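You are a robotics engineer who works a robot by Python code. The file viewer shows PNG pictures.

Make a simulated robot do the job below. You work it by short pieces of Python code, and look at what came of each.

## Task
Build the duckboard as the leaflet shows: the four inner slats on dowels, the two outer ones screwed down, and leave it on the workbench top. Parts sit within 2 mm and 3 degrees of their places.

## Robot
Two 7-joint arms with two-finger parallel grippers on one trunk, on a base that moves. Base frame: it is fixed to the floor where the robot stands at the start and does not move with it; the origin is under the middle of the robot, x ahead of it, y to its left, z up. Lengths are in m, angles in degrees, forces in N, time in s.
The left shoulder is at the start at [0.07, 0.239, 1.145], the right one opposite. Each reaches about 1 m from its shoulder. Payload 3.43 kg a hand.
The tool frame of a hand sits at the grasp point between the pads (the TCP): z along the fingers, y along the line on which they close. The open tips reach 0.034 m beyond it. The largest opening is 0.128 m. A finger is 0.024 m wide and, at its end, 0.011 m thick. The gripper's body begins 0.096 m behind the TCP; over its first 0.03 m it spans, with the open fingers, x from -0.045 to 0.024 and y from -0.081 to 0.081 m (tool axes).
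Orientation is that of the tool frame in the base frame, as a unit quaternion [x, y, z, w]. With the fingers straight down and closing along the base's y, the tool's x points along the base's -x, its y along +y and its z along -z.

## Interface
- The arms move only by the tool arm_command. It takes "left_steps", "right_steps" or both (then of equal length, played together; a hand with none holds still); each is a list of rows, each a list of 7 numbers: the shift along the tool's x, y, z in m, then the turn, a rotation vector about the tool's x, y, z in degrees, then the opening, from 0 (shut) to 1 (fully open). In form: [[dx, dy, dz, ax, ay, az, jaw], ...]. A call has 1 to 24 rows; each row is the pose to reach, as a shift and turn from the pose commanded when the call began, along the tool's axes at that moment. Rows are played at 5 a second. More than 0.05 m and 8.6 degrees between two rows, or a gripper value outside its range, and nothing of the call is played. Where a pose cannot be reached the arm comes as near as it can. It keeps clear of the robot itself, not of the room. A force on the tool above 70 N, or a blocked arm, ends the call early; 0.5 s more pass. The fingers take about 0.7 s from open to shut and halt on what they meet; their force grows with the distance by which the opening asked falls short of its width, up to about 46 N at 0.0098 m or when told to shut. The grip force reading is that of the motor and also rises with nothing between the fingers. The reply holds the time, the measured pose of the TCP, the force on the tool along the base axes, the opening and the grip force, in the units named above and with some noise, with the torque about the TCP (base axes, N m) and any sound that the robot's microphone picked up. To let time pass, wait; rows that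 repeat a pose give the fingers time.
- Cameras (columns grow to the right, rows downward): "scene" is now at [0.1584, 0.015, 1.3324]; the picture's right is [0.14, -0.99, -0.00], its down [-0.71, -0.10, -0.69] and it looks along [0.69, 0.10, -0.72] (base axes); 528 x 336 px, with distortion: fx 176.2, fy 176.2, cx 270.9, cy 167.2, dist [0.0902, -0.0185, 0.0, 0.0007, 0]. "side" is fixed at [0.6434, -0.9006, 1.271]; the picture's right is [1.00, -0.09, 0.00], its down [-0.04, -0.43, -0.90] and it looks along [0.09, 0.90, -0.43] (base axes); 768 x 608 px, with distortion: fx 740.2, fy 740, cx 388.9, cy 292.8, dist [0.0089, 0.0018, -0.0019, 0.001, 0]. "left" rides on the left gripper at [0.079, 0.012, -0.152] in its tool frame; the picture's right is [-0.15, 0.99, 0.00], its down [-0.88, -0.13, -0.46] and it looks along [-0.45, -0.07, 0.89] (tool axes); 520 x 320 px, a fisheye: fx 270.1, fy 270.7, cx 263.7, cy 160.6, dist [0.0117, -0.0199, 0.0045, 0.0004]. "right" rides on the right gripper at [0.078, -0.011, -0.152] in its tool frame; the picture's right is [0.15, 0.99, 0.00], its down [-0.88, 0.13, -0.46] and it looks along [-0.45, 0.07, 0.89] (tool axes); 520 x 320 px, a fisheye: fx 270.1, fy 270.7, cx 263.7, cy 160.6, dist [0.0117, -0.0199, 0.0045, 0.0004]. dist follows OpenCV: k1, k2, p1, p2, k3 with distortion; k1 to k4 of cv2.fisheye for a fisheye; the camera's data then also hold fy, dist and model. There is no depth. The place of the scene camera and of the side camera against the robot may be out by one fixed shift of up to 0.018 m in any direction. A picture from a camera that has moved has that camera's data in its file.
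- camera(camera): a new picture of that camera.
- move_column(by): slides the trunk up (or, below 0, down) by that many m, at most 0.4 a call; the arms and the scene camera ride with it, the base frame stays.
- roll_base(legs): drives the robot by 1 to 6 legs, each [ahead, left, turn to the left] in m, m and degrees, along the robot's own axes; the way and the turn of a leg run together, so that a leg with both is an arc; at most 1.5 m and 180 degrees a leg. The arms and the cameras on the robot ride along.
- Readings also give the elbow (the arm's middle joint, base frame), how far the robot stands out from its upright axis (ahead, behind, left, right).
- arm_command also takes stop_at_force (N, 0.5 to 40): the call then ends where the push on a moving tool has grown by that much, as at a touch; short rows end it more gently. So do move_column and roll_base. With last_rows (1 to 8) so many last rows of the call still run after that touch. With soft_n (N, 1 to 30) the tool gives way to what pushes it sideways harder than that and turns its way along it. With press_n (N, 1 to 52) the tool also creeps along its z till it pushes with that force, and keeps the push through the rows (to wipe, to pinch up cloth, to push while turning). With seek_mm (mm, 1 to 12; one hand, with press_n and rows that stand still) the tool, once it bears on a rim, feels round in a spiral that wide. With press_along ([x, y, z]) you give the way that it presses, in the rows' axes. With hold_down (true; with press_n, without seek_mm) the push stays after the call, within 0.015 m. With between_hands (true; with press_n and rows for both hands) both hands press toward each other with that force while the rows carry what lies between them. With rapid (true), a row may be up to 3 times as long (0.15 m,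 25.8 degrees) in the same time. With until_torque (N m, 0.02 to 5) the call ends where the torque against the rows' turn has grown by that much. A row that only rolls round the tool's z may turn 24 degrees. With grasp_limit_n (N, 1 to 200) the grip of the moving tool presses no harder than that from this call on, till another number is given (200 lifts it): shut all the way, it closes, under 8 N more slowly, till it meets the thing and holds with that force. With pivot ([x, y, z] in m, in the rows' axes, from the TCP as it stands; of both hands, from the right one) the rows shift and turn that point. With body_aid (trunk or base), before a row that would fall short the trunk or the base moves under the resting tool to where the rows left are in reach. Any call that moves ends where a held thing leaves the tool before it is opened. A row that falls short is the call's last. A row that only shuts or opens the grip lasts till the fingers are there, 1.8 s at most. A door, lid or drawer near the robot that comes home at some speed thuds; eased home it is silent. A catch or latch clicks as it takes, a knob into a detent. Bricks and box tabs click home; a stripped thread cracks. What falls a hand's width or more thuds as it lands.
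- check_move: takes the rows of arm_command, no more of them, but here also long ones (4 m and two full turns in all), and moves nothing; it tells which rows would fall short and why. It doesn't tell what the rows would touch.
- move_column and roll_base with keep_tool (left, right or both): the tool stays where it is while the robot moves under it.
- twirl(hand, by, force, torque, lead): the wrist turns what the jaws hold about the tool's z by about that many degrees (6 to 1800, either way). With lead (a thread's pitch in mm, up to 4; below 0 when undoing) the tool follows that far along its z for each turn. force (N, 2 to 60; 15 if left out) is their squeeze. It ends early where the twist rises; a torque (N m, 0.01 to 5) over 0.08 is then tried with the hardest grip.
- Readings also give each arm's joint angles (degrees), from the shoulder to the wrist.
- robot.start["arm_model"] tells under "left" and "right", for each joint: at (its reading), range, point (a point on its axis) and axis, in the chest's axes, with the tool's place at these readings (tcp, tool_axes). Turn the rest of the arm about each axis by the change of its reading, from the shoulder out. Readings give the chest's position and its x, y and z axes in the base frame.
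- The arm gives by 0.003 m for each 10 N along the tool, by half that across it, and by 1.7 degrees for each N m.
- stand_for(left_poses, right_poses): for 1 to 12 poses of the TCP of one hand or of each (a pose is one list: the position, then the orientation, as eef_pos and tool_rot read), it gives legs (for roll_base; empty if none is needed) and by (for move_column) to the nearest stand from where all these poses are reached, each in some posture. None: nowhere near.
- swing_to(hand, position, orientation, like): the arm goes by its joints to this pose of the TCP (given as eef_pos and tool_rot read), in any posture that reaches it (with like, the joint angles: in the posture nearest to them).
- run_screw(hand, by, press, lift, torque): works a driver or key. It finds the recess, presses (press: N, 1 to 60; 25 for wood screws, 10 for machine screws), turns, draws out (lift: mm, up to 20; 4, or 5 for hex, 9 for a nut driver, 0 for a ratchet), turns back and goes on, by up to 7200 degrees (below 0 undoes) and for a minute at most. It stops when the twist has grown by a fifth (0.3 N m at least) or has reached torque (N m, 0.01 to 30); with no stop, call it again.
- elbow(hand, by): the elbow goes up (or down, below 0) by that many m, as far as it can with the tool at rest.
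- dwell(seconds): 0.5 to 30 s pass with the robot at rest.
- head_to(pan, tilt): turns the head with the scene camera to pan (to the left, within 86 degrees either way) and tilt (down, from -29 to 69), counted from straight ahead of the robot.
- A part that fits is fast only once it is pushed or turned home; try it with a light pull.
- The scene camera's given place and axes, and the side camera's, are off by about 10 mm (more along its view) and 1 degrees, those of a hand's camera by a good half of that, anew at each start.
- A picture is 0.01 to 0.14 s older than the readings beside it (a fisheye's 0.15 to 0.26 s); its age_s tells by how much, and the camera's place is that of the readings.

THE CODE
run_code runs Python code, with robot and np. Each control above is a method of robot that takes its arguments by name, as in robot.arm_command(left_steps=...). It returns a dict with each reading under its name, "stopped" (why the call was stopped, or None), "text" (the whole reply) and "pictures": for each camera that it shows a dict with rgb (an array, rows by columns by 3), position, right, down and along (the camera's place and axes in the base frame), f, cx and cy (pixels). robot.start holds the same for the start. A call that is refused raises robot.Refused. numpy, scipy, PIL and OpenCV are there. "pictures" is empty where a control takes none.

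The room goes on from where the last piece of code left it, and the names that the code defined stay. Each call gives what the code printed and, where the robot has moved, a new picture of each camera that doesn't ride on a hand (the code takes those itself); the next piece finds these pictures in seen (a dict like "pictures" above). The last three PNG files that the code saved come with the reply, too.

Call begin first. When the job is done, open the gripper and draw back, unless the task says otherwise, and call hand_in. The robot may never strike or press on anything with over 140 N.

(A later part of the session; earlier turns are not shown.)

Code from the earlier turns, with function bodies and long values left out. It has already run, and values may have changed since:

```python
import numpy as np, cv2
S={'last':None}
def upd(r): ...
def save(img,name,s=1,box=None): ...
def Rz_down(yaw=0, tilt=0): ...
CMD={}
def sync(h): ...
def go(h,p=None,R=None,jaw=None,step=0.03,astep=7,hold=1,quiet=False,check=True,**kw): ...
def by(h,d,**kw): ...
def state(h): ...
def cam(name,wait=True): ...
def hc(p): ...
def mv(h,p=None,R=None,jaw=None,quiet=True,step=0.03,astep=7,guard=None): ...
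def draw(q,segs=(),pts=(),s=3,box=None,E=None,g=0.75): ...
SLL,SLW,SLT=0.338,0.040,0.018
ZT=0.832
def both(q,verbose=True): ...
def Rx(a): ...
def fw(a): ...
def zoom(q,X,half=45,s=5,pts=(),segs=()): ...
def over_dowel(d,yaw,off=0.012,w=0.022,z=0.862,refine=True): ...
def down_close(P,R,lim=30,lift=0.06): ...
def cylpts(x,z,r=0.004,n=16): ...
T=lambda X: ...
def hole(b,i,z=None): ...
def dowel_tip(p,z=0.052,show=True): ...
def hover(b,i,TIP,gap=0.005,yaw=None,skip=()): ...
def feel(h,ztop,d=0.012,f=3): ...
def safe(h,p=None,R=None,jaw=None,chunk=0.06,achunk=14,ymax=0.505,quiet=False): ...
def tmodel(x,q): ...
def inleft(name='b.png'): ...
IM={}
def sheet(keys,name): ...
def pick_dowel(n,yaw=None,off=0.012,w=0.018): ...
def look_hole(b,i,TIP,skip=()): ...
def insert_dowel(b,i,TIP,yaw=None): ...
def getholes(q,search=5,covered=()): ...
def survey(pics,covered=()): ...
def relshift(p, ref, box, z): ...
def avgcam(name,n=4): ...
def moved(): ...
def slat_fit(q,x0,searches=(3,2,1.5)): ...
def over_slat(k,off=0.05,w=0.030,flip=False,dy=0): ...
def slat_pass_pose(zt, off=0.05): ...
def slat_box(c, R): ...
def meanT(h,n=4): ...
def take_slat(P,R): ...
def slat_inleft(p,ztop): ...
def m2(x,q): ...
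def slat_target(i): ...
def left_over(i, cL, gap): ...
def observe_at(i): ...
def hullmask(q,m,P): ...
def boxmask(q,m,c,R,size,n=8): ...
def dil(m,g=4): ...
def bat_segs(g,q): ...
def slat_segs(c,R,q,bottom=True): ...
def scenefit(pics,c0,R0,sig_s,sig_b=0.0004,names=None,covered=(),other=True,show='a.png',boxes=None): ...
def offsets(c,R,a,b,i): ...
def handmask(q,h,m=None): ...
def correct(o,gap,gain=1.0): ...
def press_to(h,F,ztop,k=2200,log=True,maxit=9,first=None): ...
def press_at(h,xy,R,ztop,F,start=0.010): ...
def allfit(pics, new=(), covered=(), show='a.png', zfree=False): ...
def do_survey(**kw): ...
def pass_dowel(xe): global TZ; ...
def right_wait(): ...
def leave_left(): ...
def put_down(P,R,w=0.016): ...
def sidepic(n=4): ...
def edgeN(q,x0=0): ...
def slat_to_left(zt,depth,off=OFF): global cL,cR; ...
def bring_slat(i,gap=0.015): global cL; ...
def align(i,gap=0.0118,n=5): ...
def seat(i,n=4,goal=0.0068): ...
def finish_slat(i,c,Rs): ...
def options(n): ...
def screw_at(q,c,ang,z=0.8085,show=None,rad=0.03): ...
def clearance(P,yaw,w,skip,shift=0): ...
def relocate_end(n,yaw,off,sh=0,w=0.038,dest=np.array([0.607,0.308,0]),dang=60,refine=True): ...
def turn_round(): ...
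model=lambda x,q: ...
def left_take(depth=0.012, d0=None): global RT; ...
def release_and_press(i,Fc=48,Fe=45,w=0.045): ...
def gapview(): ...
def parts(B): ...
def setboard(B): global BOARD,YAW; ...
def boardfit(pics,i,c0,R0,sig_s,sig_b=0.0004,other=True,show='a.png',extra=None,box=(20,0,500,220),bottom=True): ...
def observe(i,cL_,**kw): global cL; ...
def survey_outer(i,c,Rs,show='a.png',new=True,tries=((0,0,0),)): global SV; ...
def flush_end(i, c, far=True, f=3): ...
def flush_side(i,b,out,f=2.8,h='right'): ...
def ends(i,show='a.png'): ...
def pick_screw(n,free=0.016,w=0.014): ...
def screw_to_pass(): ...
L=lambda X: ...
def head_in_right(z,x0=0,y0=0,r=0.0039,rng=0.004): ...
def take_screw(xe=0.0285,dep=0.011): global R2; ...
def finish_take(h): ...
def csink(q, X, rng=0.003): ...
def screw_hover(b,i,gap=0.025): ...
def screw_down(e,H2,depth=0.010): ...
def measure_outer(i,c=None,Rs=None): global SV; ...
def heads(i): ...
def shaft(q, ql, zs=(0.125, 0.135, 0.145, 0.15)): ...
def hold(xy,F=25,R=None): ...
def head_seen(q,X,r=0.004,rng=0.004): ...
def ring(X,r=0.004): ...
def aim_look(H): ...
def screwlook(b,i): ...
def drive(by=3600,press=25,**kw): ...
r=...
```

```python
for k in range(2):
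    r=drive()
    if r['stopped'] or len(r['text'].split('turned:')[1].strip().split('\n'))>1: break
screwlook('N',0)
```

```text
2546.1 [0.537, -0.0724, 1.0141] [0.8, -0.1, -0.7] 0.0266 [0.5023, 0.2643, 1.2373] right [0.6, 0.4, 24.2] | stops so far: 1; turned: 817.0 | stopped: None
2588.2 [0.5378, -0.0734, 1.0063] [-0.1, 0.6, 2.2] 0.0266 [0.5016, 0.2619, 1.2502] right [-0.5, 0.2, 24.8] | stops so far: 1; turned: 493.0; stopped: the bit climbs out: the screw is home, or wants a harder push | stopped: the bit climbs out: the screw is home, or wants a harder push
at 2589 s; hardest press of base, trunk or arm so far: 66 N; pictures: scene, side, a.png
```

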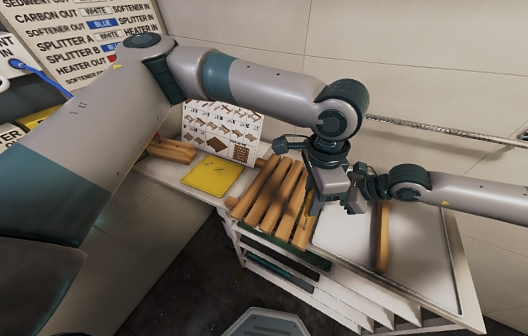

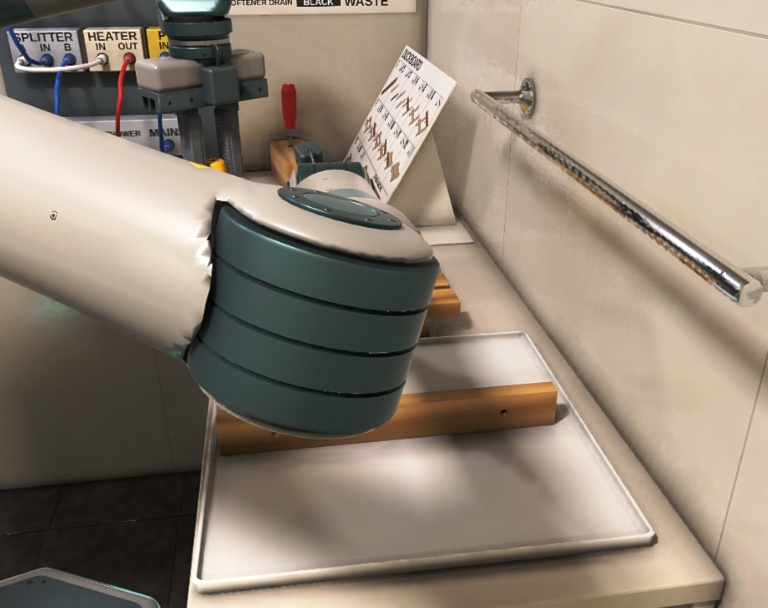

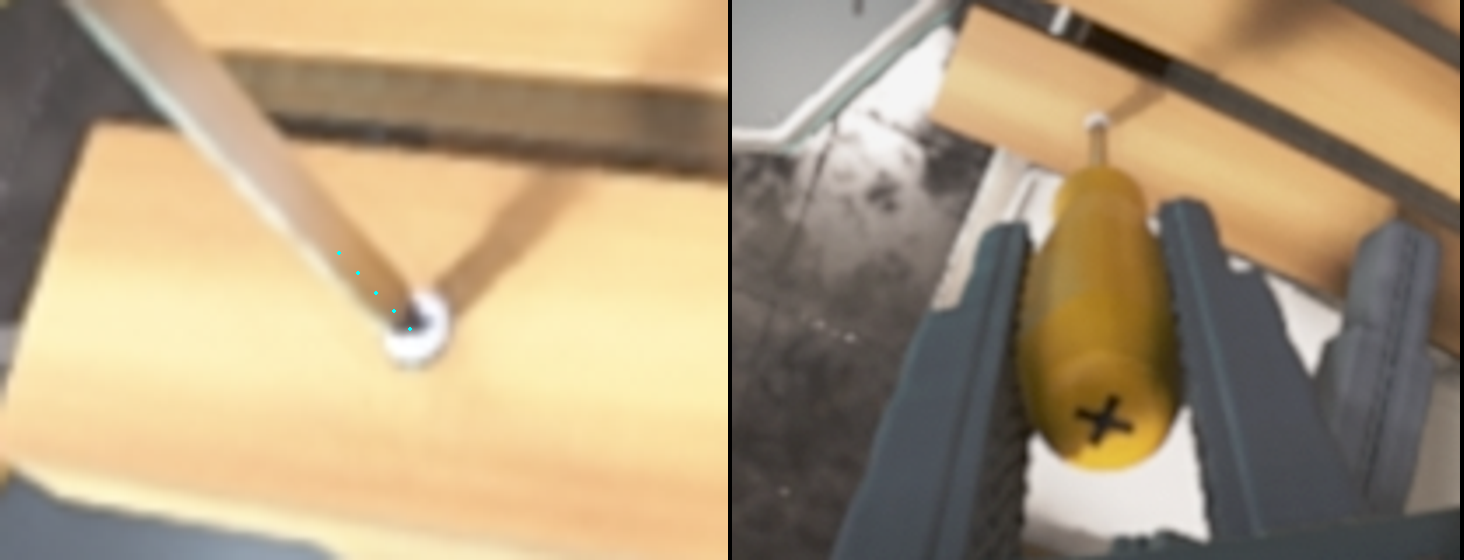

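```python
sync('left'); print(CMD['left'][0],CMD['left'][1].as_euler('xyz',degrees=True),S['last']['left_joint angles'])
by('left',[0,0,0.045],check=False,quiet=True,step=0.008)
qr=hc(avgcam('right',4)); H=hole('N',0,ZT+SLT); IM['c']=zoom(qr,H,half=14,s=15); sheet(['c'],'b.png')
DTIP=np.array([0.0005,-0.0002,0.158])
H=hole('F',0,ZT+SLT+0.0215); RS=Rz_down(-40)
P=CMD['left'][0]; mv('left',[P[0],P[1],1.085],RS,guard=False)
print(robot.check_move(left_steps=[list(np.r_[RS.inv().apply(H+[0,0,0.04]-RS.apply(DTIP)-CMD['left'][0]),0,0,0,0])])['text'][:300])
print(S['last']['right_wrist_force'], hc(cam('right'))['position'])
```

```text
[ 0.5378 -0.0733  1.0063] [179.7929   0.6656 126.51  ] [99.7, 6.7, -88.3, 118.1, 99.2, -87.5, 36.2]
every row is in reach
[0.1, 0.1, 24.9] [ 0.6399 -0.13    1.0331]
at 2593 s; hardest press of base, trunk or arm so far: 66 N; pictures: scene, side, b.png
```

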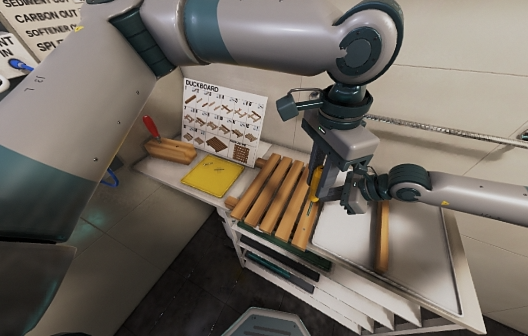

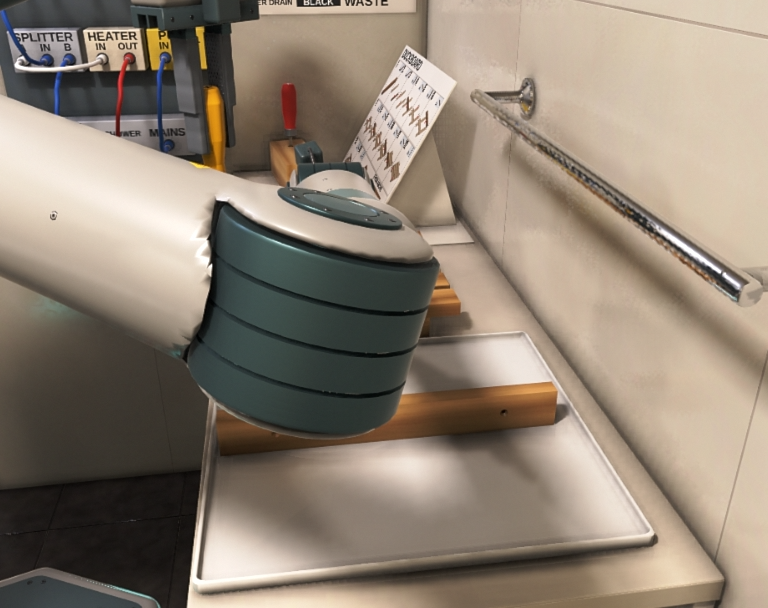

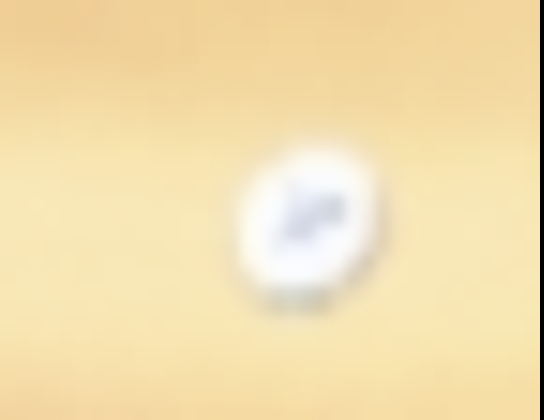

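```python
mv('left',[0.55,0.0,1.085],Rz_down(0),guard=False); mv('left',[0.72,0.01,1.085],Rz_down(0),guard=False)
A1=hc(avgcam('left',2))
mv('left',[0.755,-0.03,1.085],Rz_down(-60),guard=False); A2=hc(avgcam('left',2)); state('left')
rail=lambda z,x0: [np.array([x0-0.0577*(y+0.05),y,z]) for y in np.arange(-0.3,0.1,0.02)]
IM['a']=draw(A1,[],rail(1.077,0.858),s=1.7); IM['b']=draw(A2,[],rail(1.077,0.858),s=1.7); sheet(['a','b'],'a.png')
s=sidepic(); save(draw(s,[],rail(1.077,0.858),s=2,box=(380,0,768,250)),'b.png')
```

```text
left elbow [0.5152, 0.2063, 1.2769] q [103.0, -1.3, -87.1, 70.0, 100.9, -96.8, -9.1] chest [0.1387, -0.157, 1.1785] base [0.1345, -0.1576, 21.5]
at 2600 s; hardest press of base, trunk or arm so far: 66 N; pictures: scene, side, a.png, b.png
```

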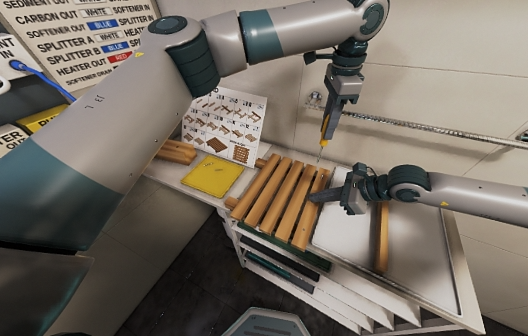

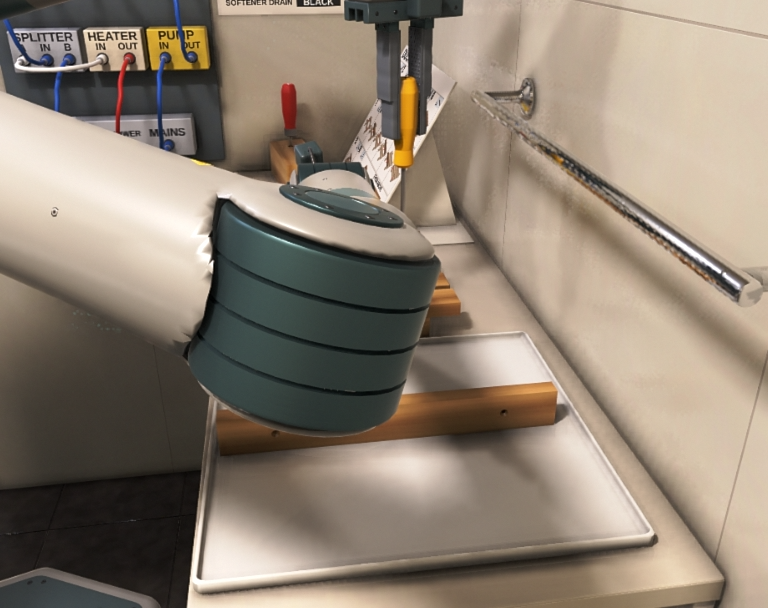

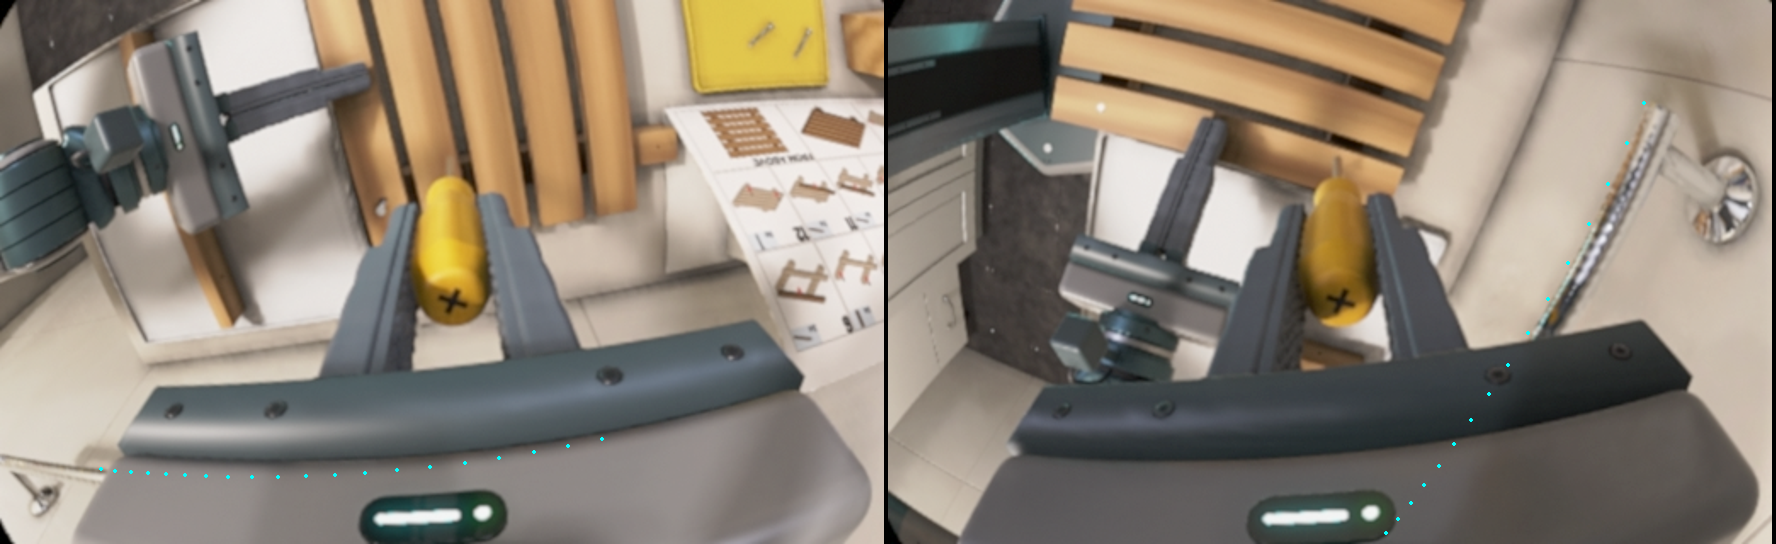

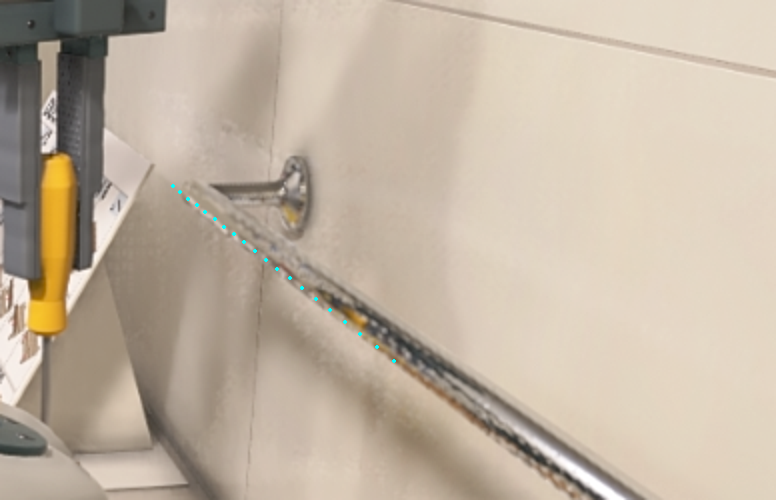

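```python
RS=Rz_down(-57)
mv('left',H+[0,0,0.04]-RS.apply(DTIP),RS,guard=False); mv('left',H+[0,0,0.02]-RS.apply(DTIP),RS,guard=False); state('left')
el,er=aim_look(H)
```

```text
left elbow [0.5254, 0.1859, 1.255] q [100.1, -4.6, -88.1, 67.5, 98.6, -94.5, -6.0] chest [0.139, -0.157, 1.1785] base [0.1345, -0.1576, 21.5]
left: head-tip [  1.97   1.04 -19.1 ] 22.7  right: head-tip [  3.17  -0.16 -19.1 ] 23.1
at 2603 s; hardest press of base, trunk or arm so far: 66 N; pictures: scene, side, a.png
```

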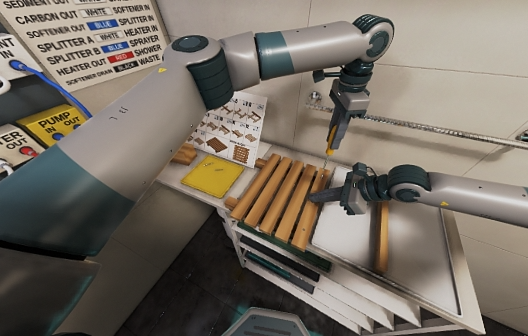

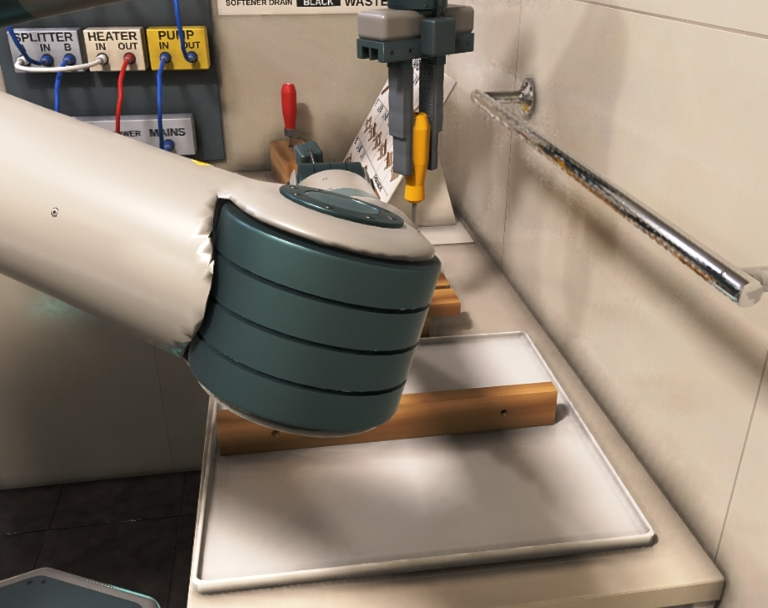

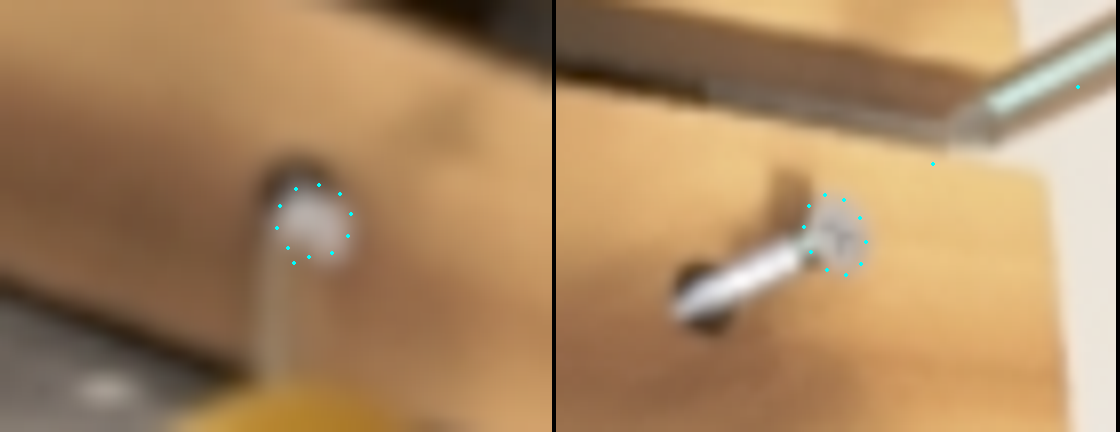

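```python
def aim_look(H):
    ql=hc(avgcam('left',3)); qr=hc(avgcam('right',3)); T=ql['P']+ql['R'].apply([0,0,DTIP[2]]); A=[];b_=[]; Hs=[]; Ts=[]
    for q,zs in ((ql,(0.125,0.132,0.139,0.146)),(qr,(0.132,0.138,0.144,0.149))):
        Hq,s=head_seen(q,H); o_,v=shaft(q,ql,zs); v=ql['R'].apply(v); A.append(v[:2]); b_.append((Hq-T)@v-np.median(o_)); Hs.append(Hq); Ts.append(v*np.median(o_))
        print('  shaft',(o_*1000).round(1),'head %.1f'%((Hq-T)@v*1000),'score %.0f'%s)
    e=np.r_[np.linalg.solve(np.array(A),b_),H[2]-T[2]]
    IM['a']=zoom(ql,H,half=18,s=12,pts=ring(Hs[0])+[T+Ts[0]+[0,0,z] for z in (0,0.015,0.03)]); IM['b']=zoom(qr,H+[0,0,0.008],half=27,s=8,pts=ring(Hs[1])+[T+Ts[1]+[0,0,z] for z in (0,0.01,0.02)]); sheet(['a','b'],'a.png')
    print('head-tip',(e*1000).round(2),'cond %.1f'%np.linalg.cond(np.array(A))); return e
e=aim_look(H)
by('left',fw(33)*0.003+fw(-57)*0.0024+[0,0,-0.011],check=False,quiet=True,step=0.004)
e=aim_look(H)
```

```text
shaft [5.7 0.4 0.4 0.4] head -2.1 score 23
  shaft [-1.6 -1.7 -1.9 -2.2] head 1.2 score 23
head-tip [  3.47  -1.44 -19.2 ] cond 1.1
  shaft [5.7 1.6 0.3 0.3] head 2.3 score 23
  shaft [-2.6 -2.7 -2.8 -5. ] head -2.6 score 23
head-tip [ -1.11  -0.77 -10.56] cond 1.1
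at 2606 s; hardest press of base, trunk or arm so far: 66 N; pictures: scene, side, a.png
```

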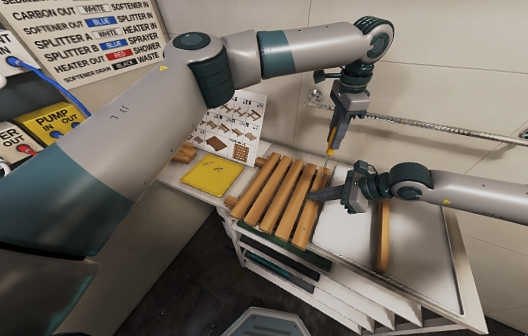

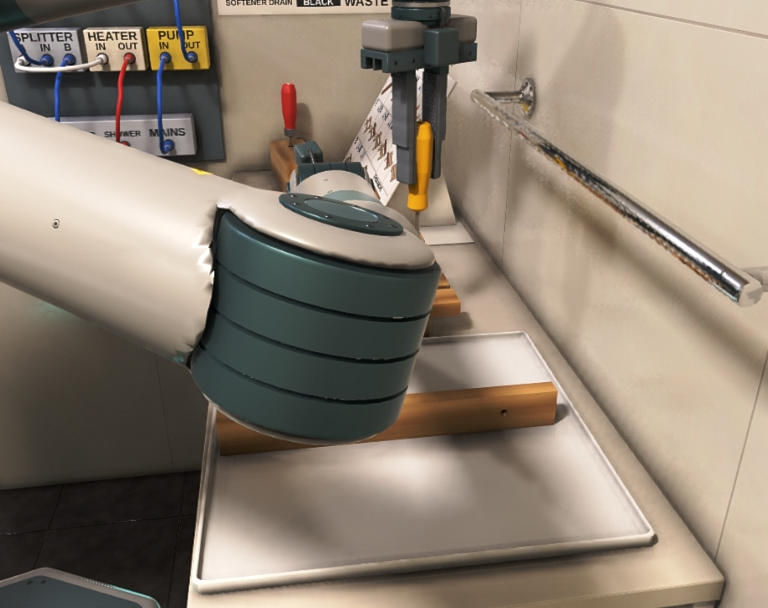

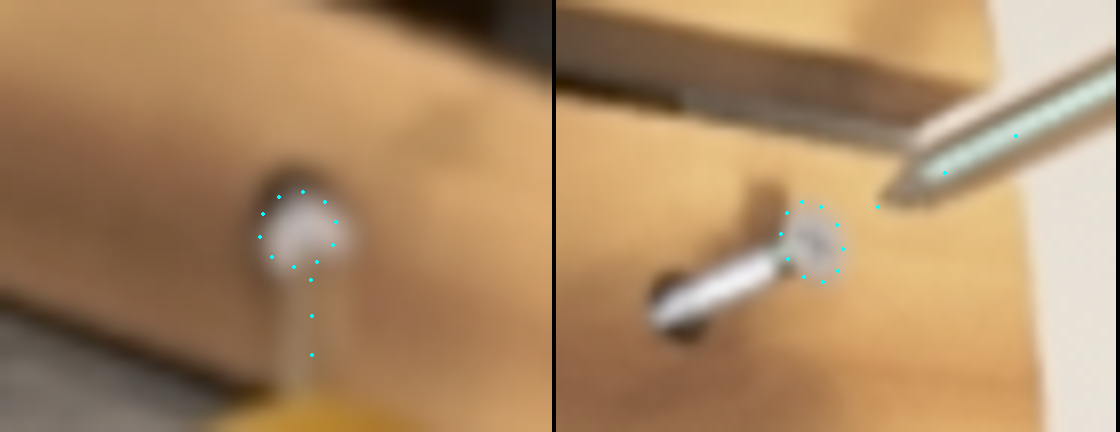

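```python
by('left',[-0.0003,-0.0002,-0.004],check=False,quiet=True,step=0.004); e=aim_look(H); IM['c']=IM['b']
assert np.hypot(*e[:2])<0.002
r=drive(); screwlook('F',0)
```

```text
shaft [1.3 1.5 0.4 0.3] head 2.2 score 23
  shaft [-2.4 -2.6 -4.8 -5. ] head -2.6 score 23
head-tip [-0.76 -1.65 -6.31] cond 1.1
2670.4 [0.7668, -0.0563, 1.0283] [0.1, -0.4, 0.3] 0.0268 [0.5324, 0.1753, 1.1802] right [0.1, 0.4, 23.9] | stops so far: 1; turned: 847.0 | stopped: None
at 2671 s; hardest press of base, trunk or arm so far: 66 N; pictures: scene, side, a.png
```

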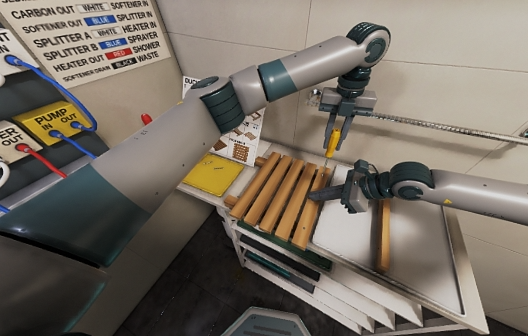

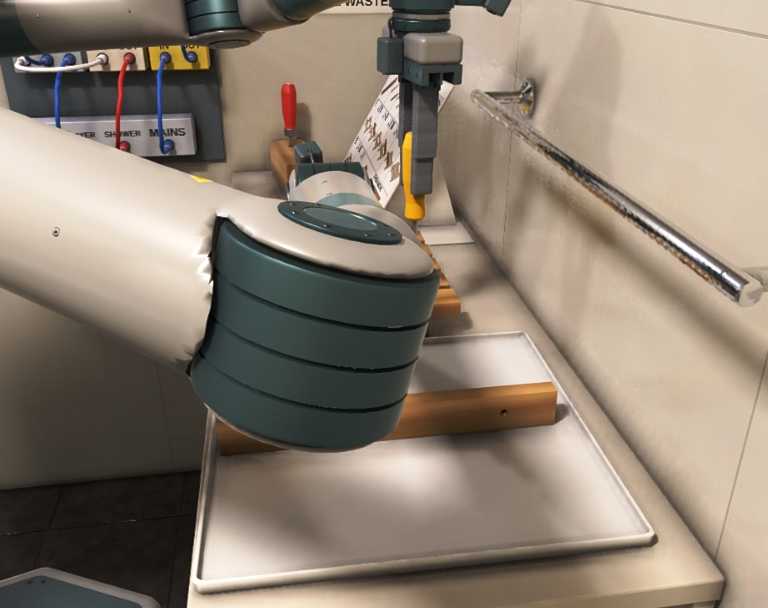

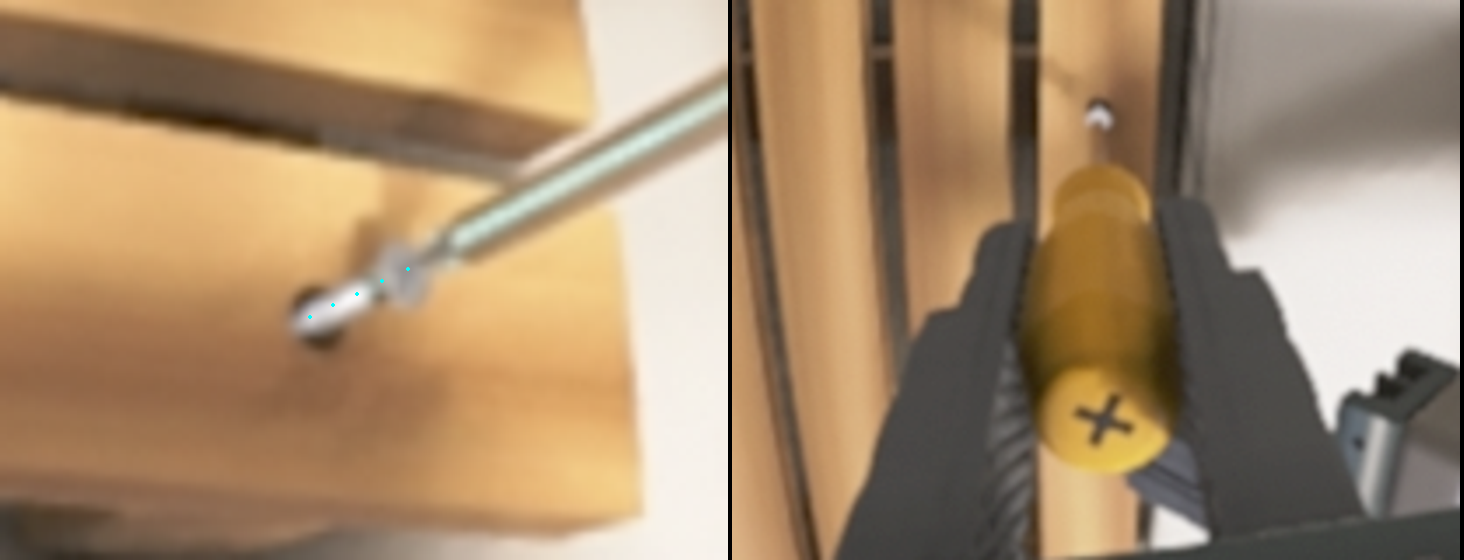

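```python
def turned(r): return float(r['text'].split('turned:')[1].split()[0].strip(';'))
tot=847
while tot<3500:
    r=drive(by=min(3600,3700-tot)); tot+=turned(r)
    if r['stopped'] or r['left_elbow'][2]<1.08: break
print(tot); screwlook('F',0)
```

```text
2727.2 [0.7651, -0.0546, 1.0225] [0.2, -0.8, -0.8] 0.0268 [0.5321, 0.1821, 1.1821] right [0.0, -1.1, 24.4] | stops so far: 1; turned: 908.0 | stopped: None
2781.7 [0.7672, -0.0558, 1.0172] [-0.2, -0.9, -1.7] 0.0268 [0.5321, 0.1799, 1.1719] right [-0.2, -0.3, 24.3] | stops so far: 1; turned: 906.0 | stopped: None
2837.2 [0.767, -0.0573, 1.0148] [0.6, -0.2, -0.6] 0.0268 [0.5332, 0.1795, 1.18] right [0.3, 0.3, 24.6] | stops so far: 1; turned: 905.0 | stopped: None
3566.0
at 2838 s; hardest press of base, trunk or arm so far: 66 N; pictures: scene, side, a.png
```

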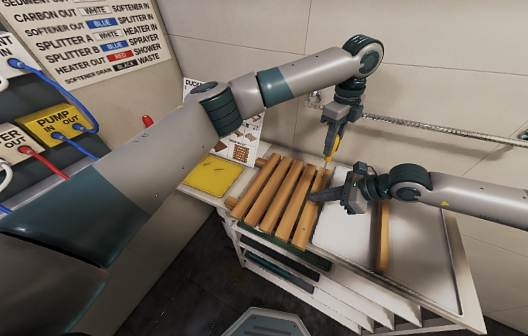

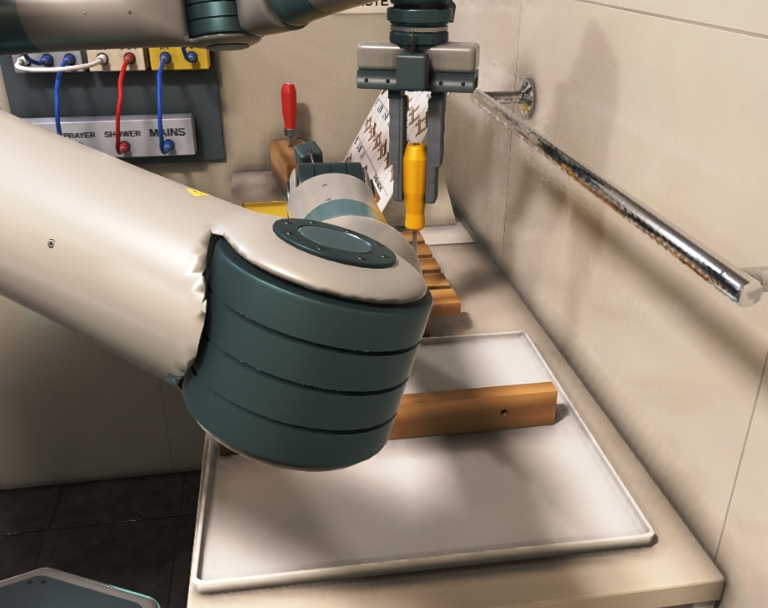

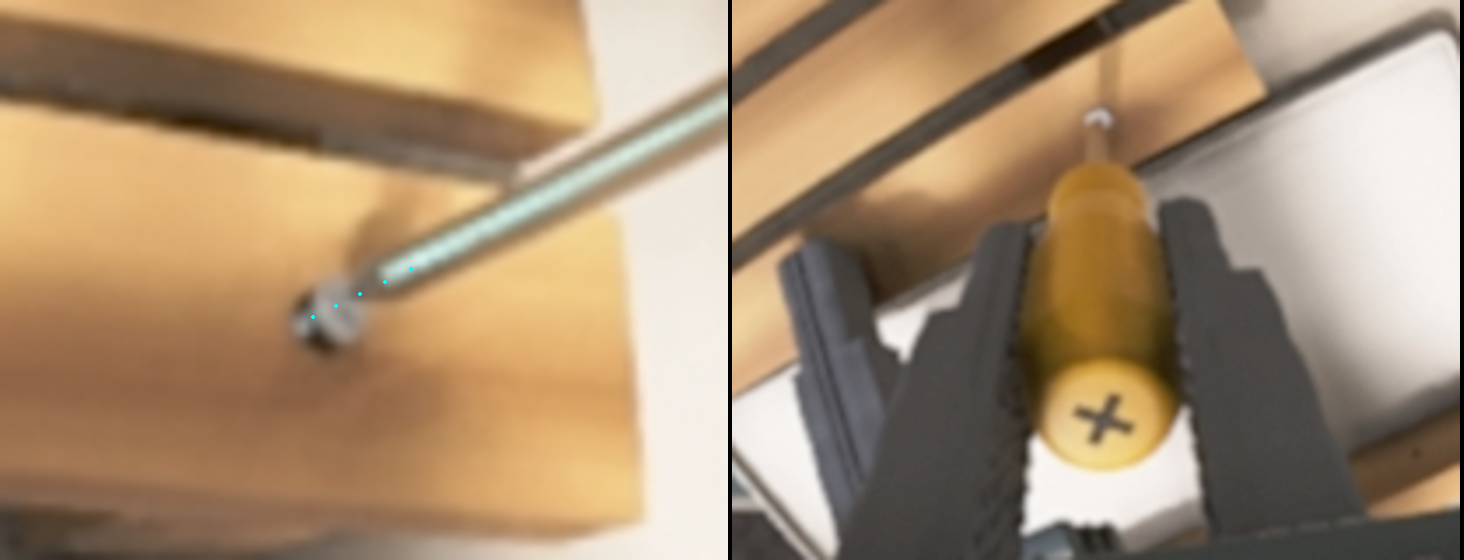

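```python
state('right')
for tq in (0.3,0.5,0.7):
    r=drive(by=100,torque=tq); tot+=turned(r); print(tq,r['left_wrist_torque'])
    if not r['stopped']: break
print(tot)
```

```text
right elbow [0.6421, -0.5825, 1.0909] q [71.1, 57.5, -89.5, 127.2, -106.4, 37.8, -2.4] chest [0.1386, -0.1568, 1.1765] base [0.1345, -0.1576, 21.5]
2844.9 [0.768, -0.059, 1.0073] [-0.8, 0.0, 0.5] 0.0268 [0.5358, 0.172, 1.1626] right [0.1, 0.0, 26.7] | stops so far: 1; turned: 4.0; stopped: the twist has grown | stopped: the twist has grown
0.3 [0.05, 0.14, 0.01]
2857.4 [0.7651, -0.0567, 1.0088] [0.9, -1.4, -1.1] 0.0268 [0.5331, 0.1889, 1.1686] right [0.6, 1.2, 22.9] | stops so far: 1; turned: 98.0 | stopped: None
0.5 [-0.12, -0.14, 0.0]
3668.0
at 2857 s; hardest press of base, trunk or arm so far: 66 N; pictures: scene, side
```

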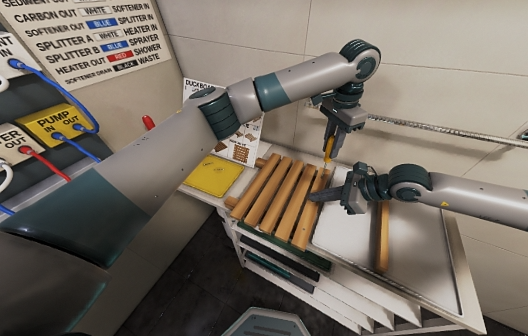

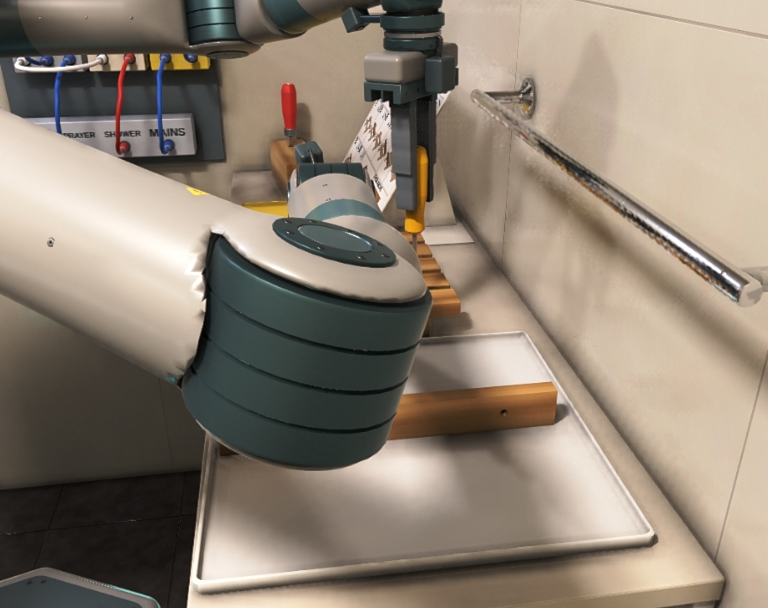

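```python
for k in range(2):
    r=drive(by=1000); tot+=turned(r)
    if r['stopped']: break
print(tot); screwlook('F',0)
```

```text
2910.2 [0.7675, -0.0576, 1.0037] [-1.9, -0.2, 5.1] 0.0268 [0.5351, 0.1821, 1.1679] right [-1.7, 0.5, 26.6] | stops so far: 1; turned: 875.0; stopped: the twist has grown | stopped: the twist has grown
4543.0
at 2911 s; hardest press of base, trunk or arm so far: 66 N; pictures: scene, side, a.png
```

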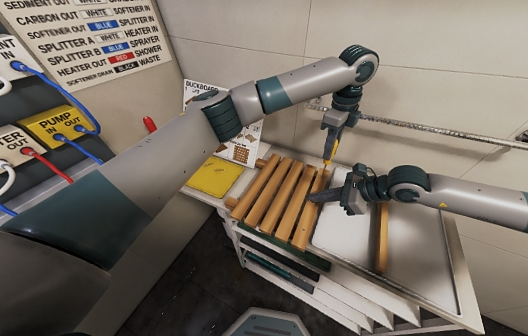

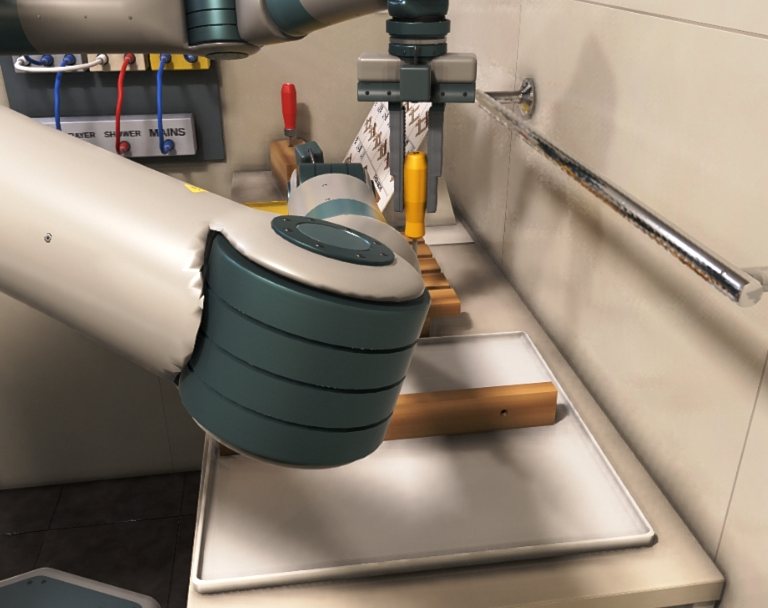

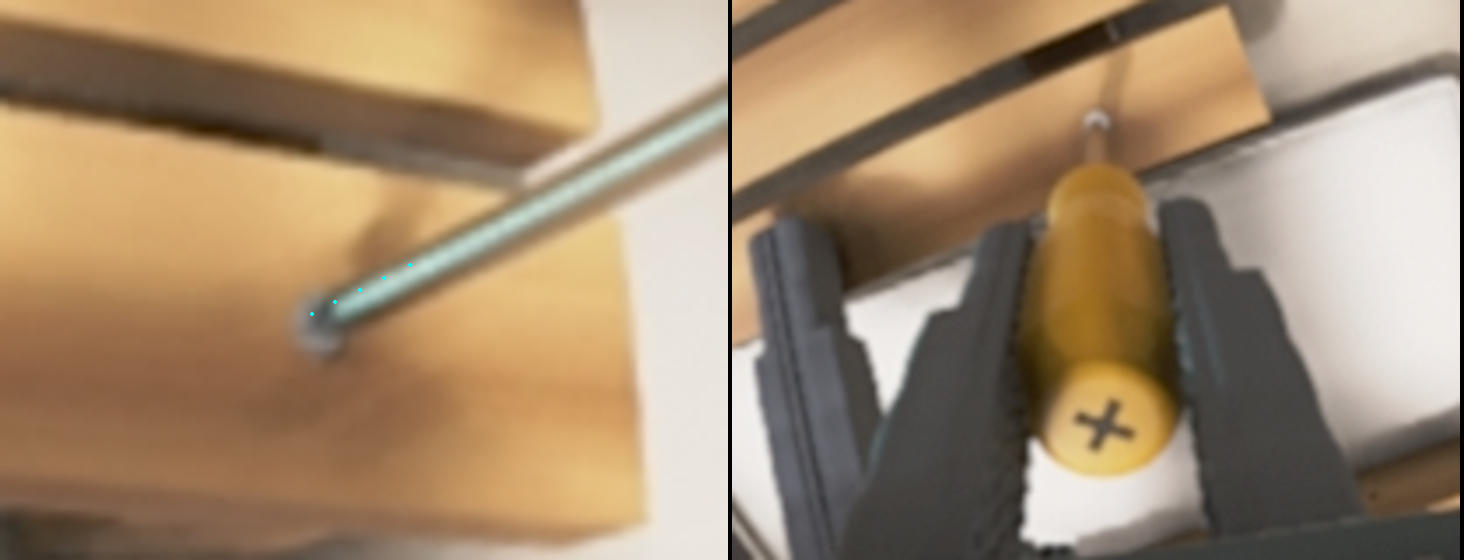

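```python
sync('left')
by('left',[0,0,0.012],check=False,quiet=True,step=0.004); P=CMD['left'][0]
go('left',[P[0],P[1],1.07],check=False,quiet=True)
qr=hc(avgcam('right',4)); IM['c']=zoom(qr,hole('F',0,ZT+SLT),half=14,s=15); sheet(['c'],'b.png')
print(CMD['left'][1].as_euler('xyz',degrees=True),S['last']['left_joint angles'])
def yawnow(h='left'): 
    return (CMD[h][1]*Rz_down(0).inv()).as_euler('xyz',degrees=True)[2]
def unwind(target):
    # roll the left wrist to a yaw without passing its limit
    j7=S['last']['left_joint angles'][6]; y=yawnow(); y_true=y+360*round(((j7-60)-y)/360)
    for t in np.linspace(y_true,target,int(abs(target-y_true)//80)+2)[1:]: mv('left',R=Rz_down(t),guard=False)
unwind(0)
mv('left',[0.74,0.0,1.07],Rz_down(0),guard=False); mv('left',[0.55,0.0,1.07],Rz_down(30),guard=False)
DTIP=np.array([0.0005,-0.0002,0.157]); H=hole('N',0,ZT+SLT); RS=Rz_down(57)
mv('left',H+[0,0,0.04]-RS.apply(DTIP),RS,guard=False); mv('left',H+[0,0,0.016]-RS.apply(DTIP),RS,guard=False)
e=aim_look(H)
```

```text
[179.7692   1.5236  78.8014] [95.7, -5.3, -77.8, 66.2, 91.2, -101.8, -50.4]
  shaft [1.4 1.5 1.6 1.7] head 0.7 score 15
  shaft [-2.  -1.2  2.6 -3.4] head -2.2 score 25
head-tip [ -1.18  -0.03 -16.5 ] cond 1.2
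at 2924 s; hardest press of base, trunk or arm so far: 66 N; pictures: scene, side, b.png, a.png
```

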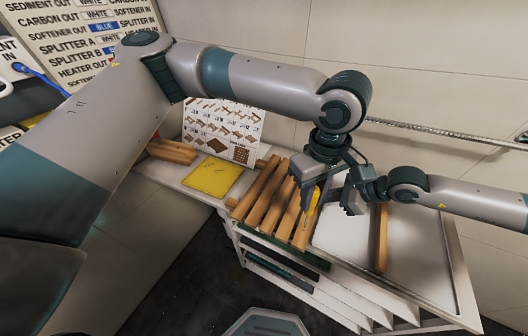

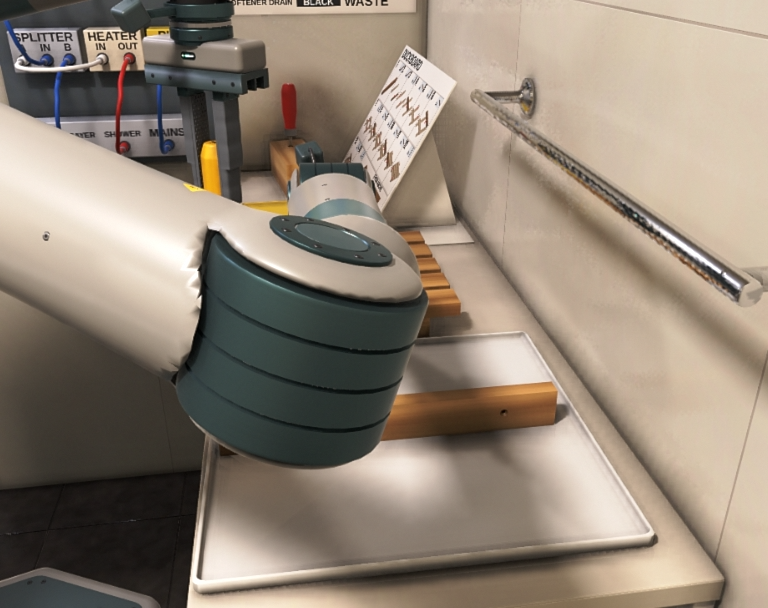

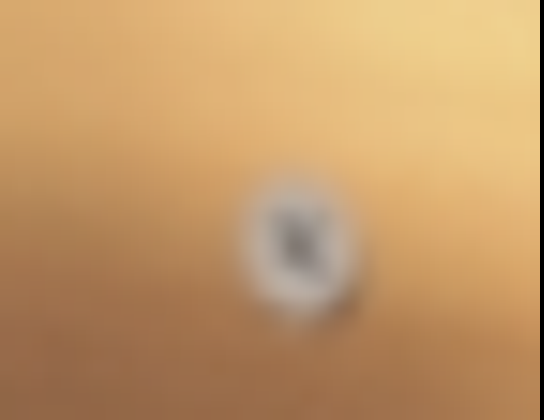

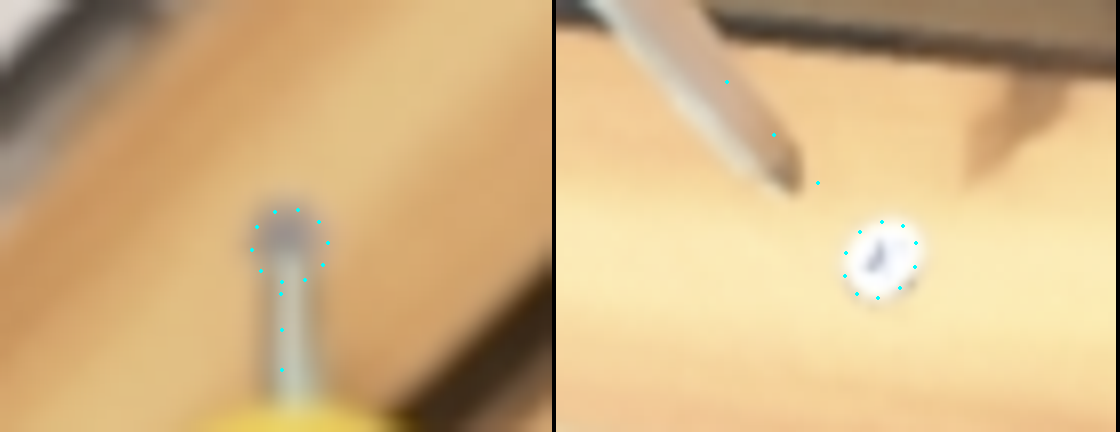

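```python
by('left',fw(57)*0.0017+[0,0,-0.0105],check=False,quiet=True,step=0.004); e=aim_look(H)
```

```text
shaft [1.5 1.5 1.6 1.8] head 0.6 score 16
  shaft [-1.6  2.3 -3.8 -3.3] head -4.6 score 25
head-tip [-2.25 -1.08 -6.46] cond 1.2
at 2926 s; hardest press of base, trunk or arm so far: 66 N; pictures: scene, side, a.png
```

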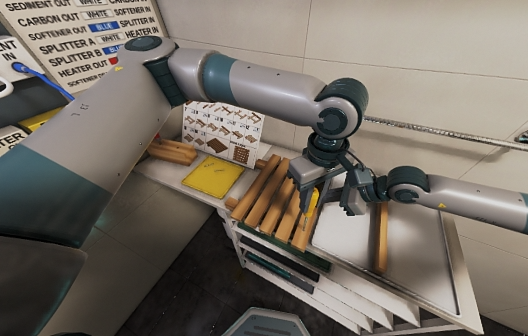

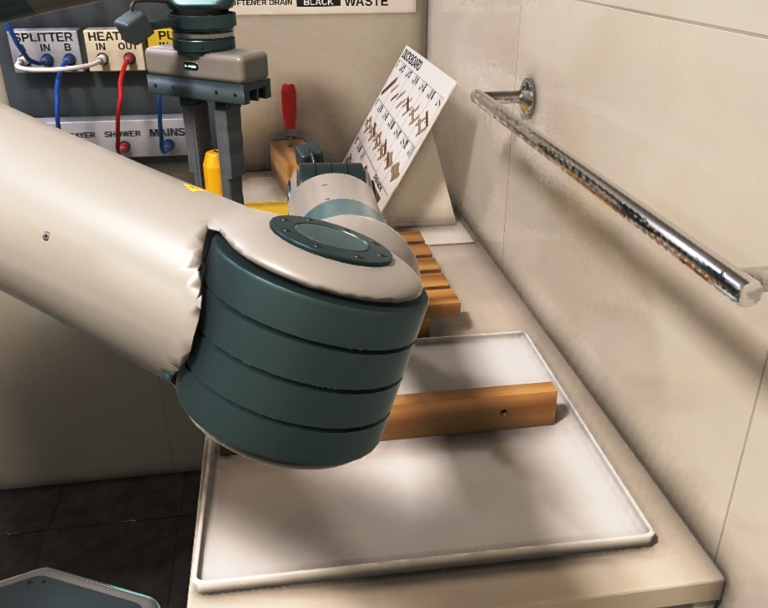

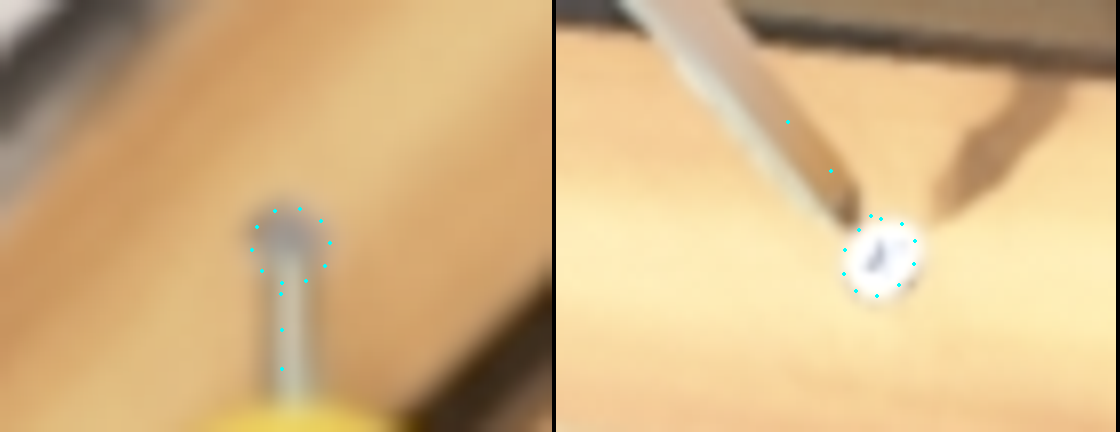

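```python
r=drive(by=120,press=32,torque=0.65); screwlook('N',0)
```

```text
2943.7 [0.5407, -0.0728, 1.0019] [-0.6, 0.8, -0.8] 0.0266 [0.5, 0.2623, 1.2466] right [-0.4, -0.6, 27.3] | stops so far: 1; turned: 0.0; stopped: the twist has grown | stopped: the twist has grown
at 2945 s; hardest press of base, trunk or arm so far: 66 N; pictures: scene, side, a.png
```

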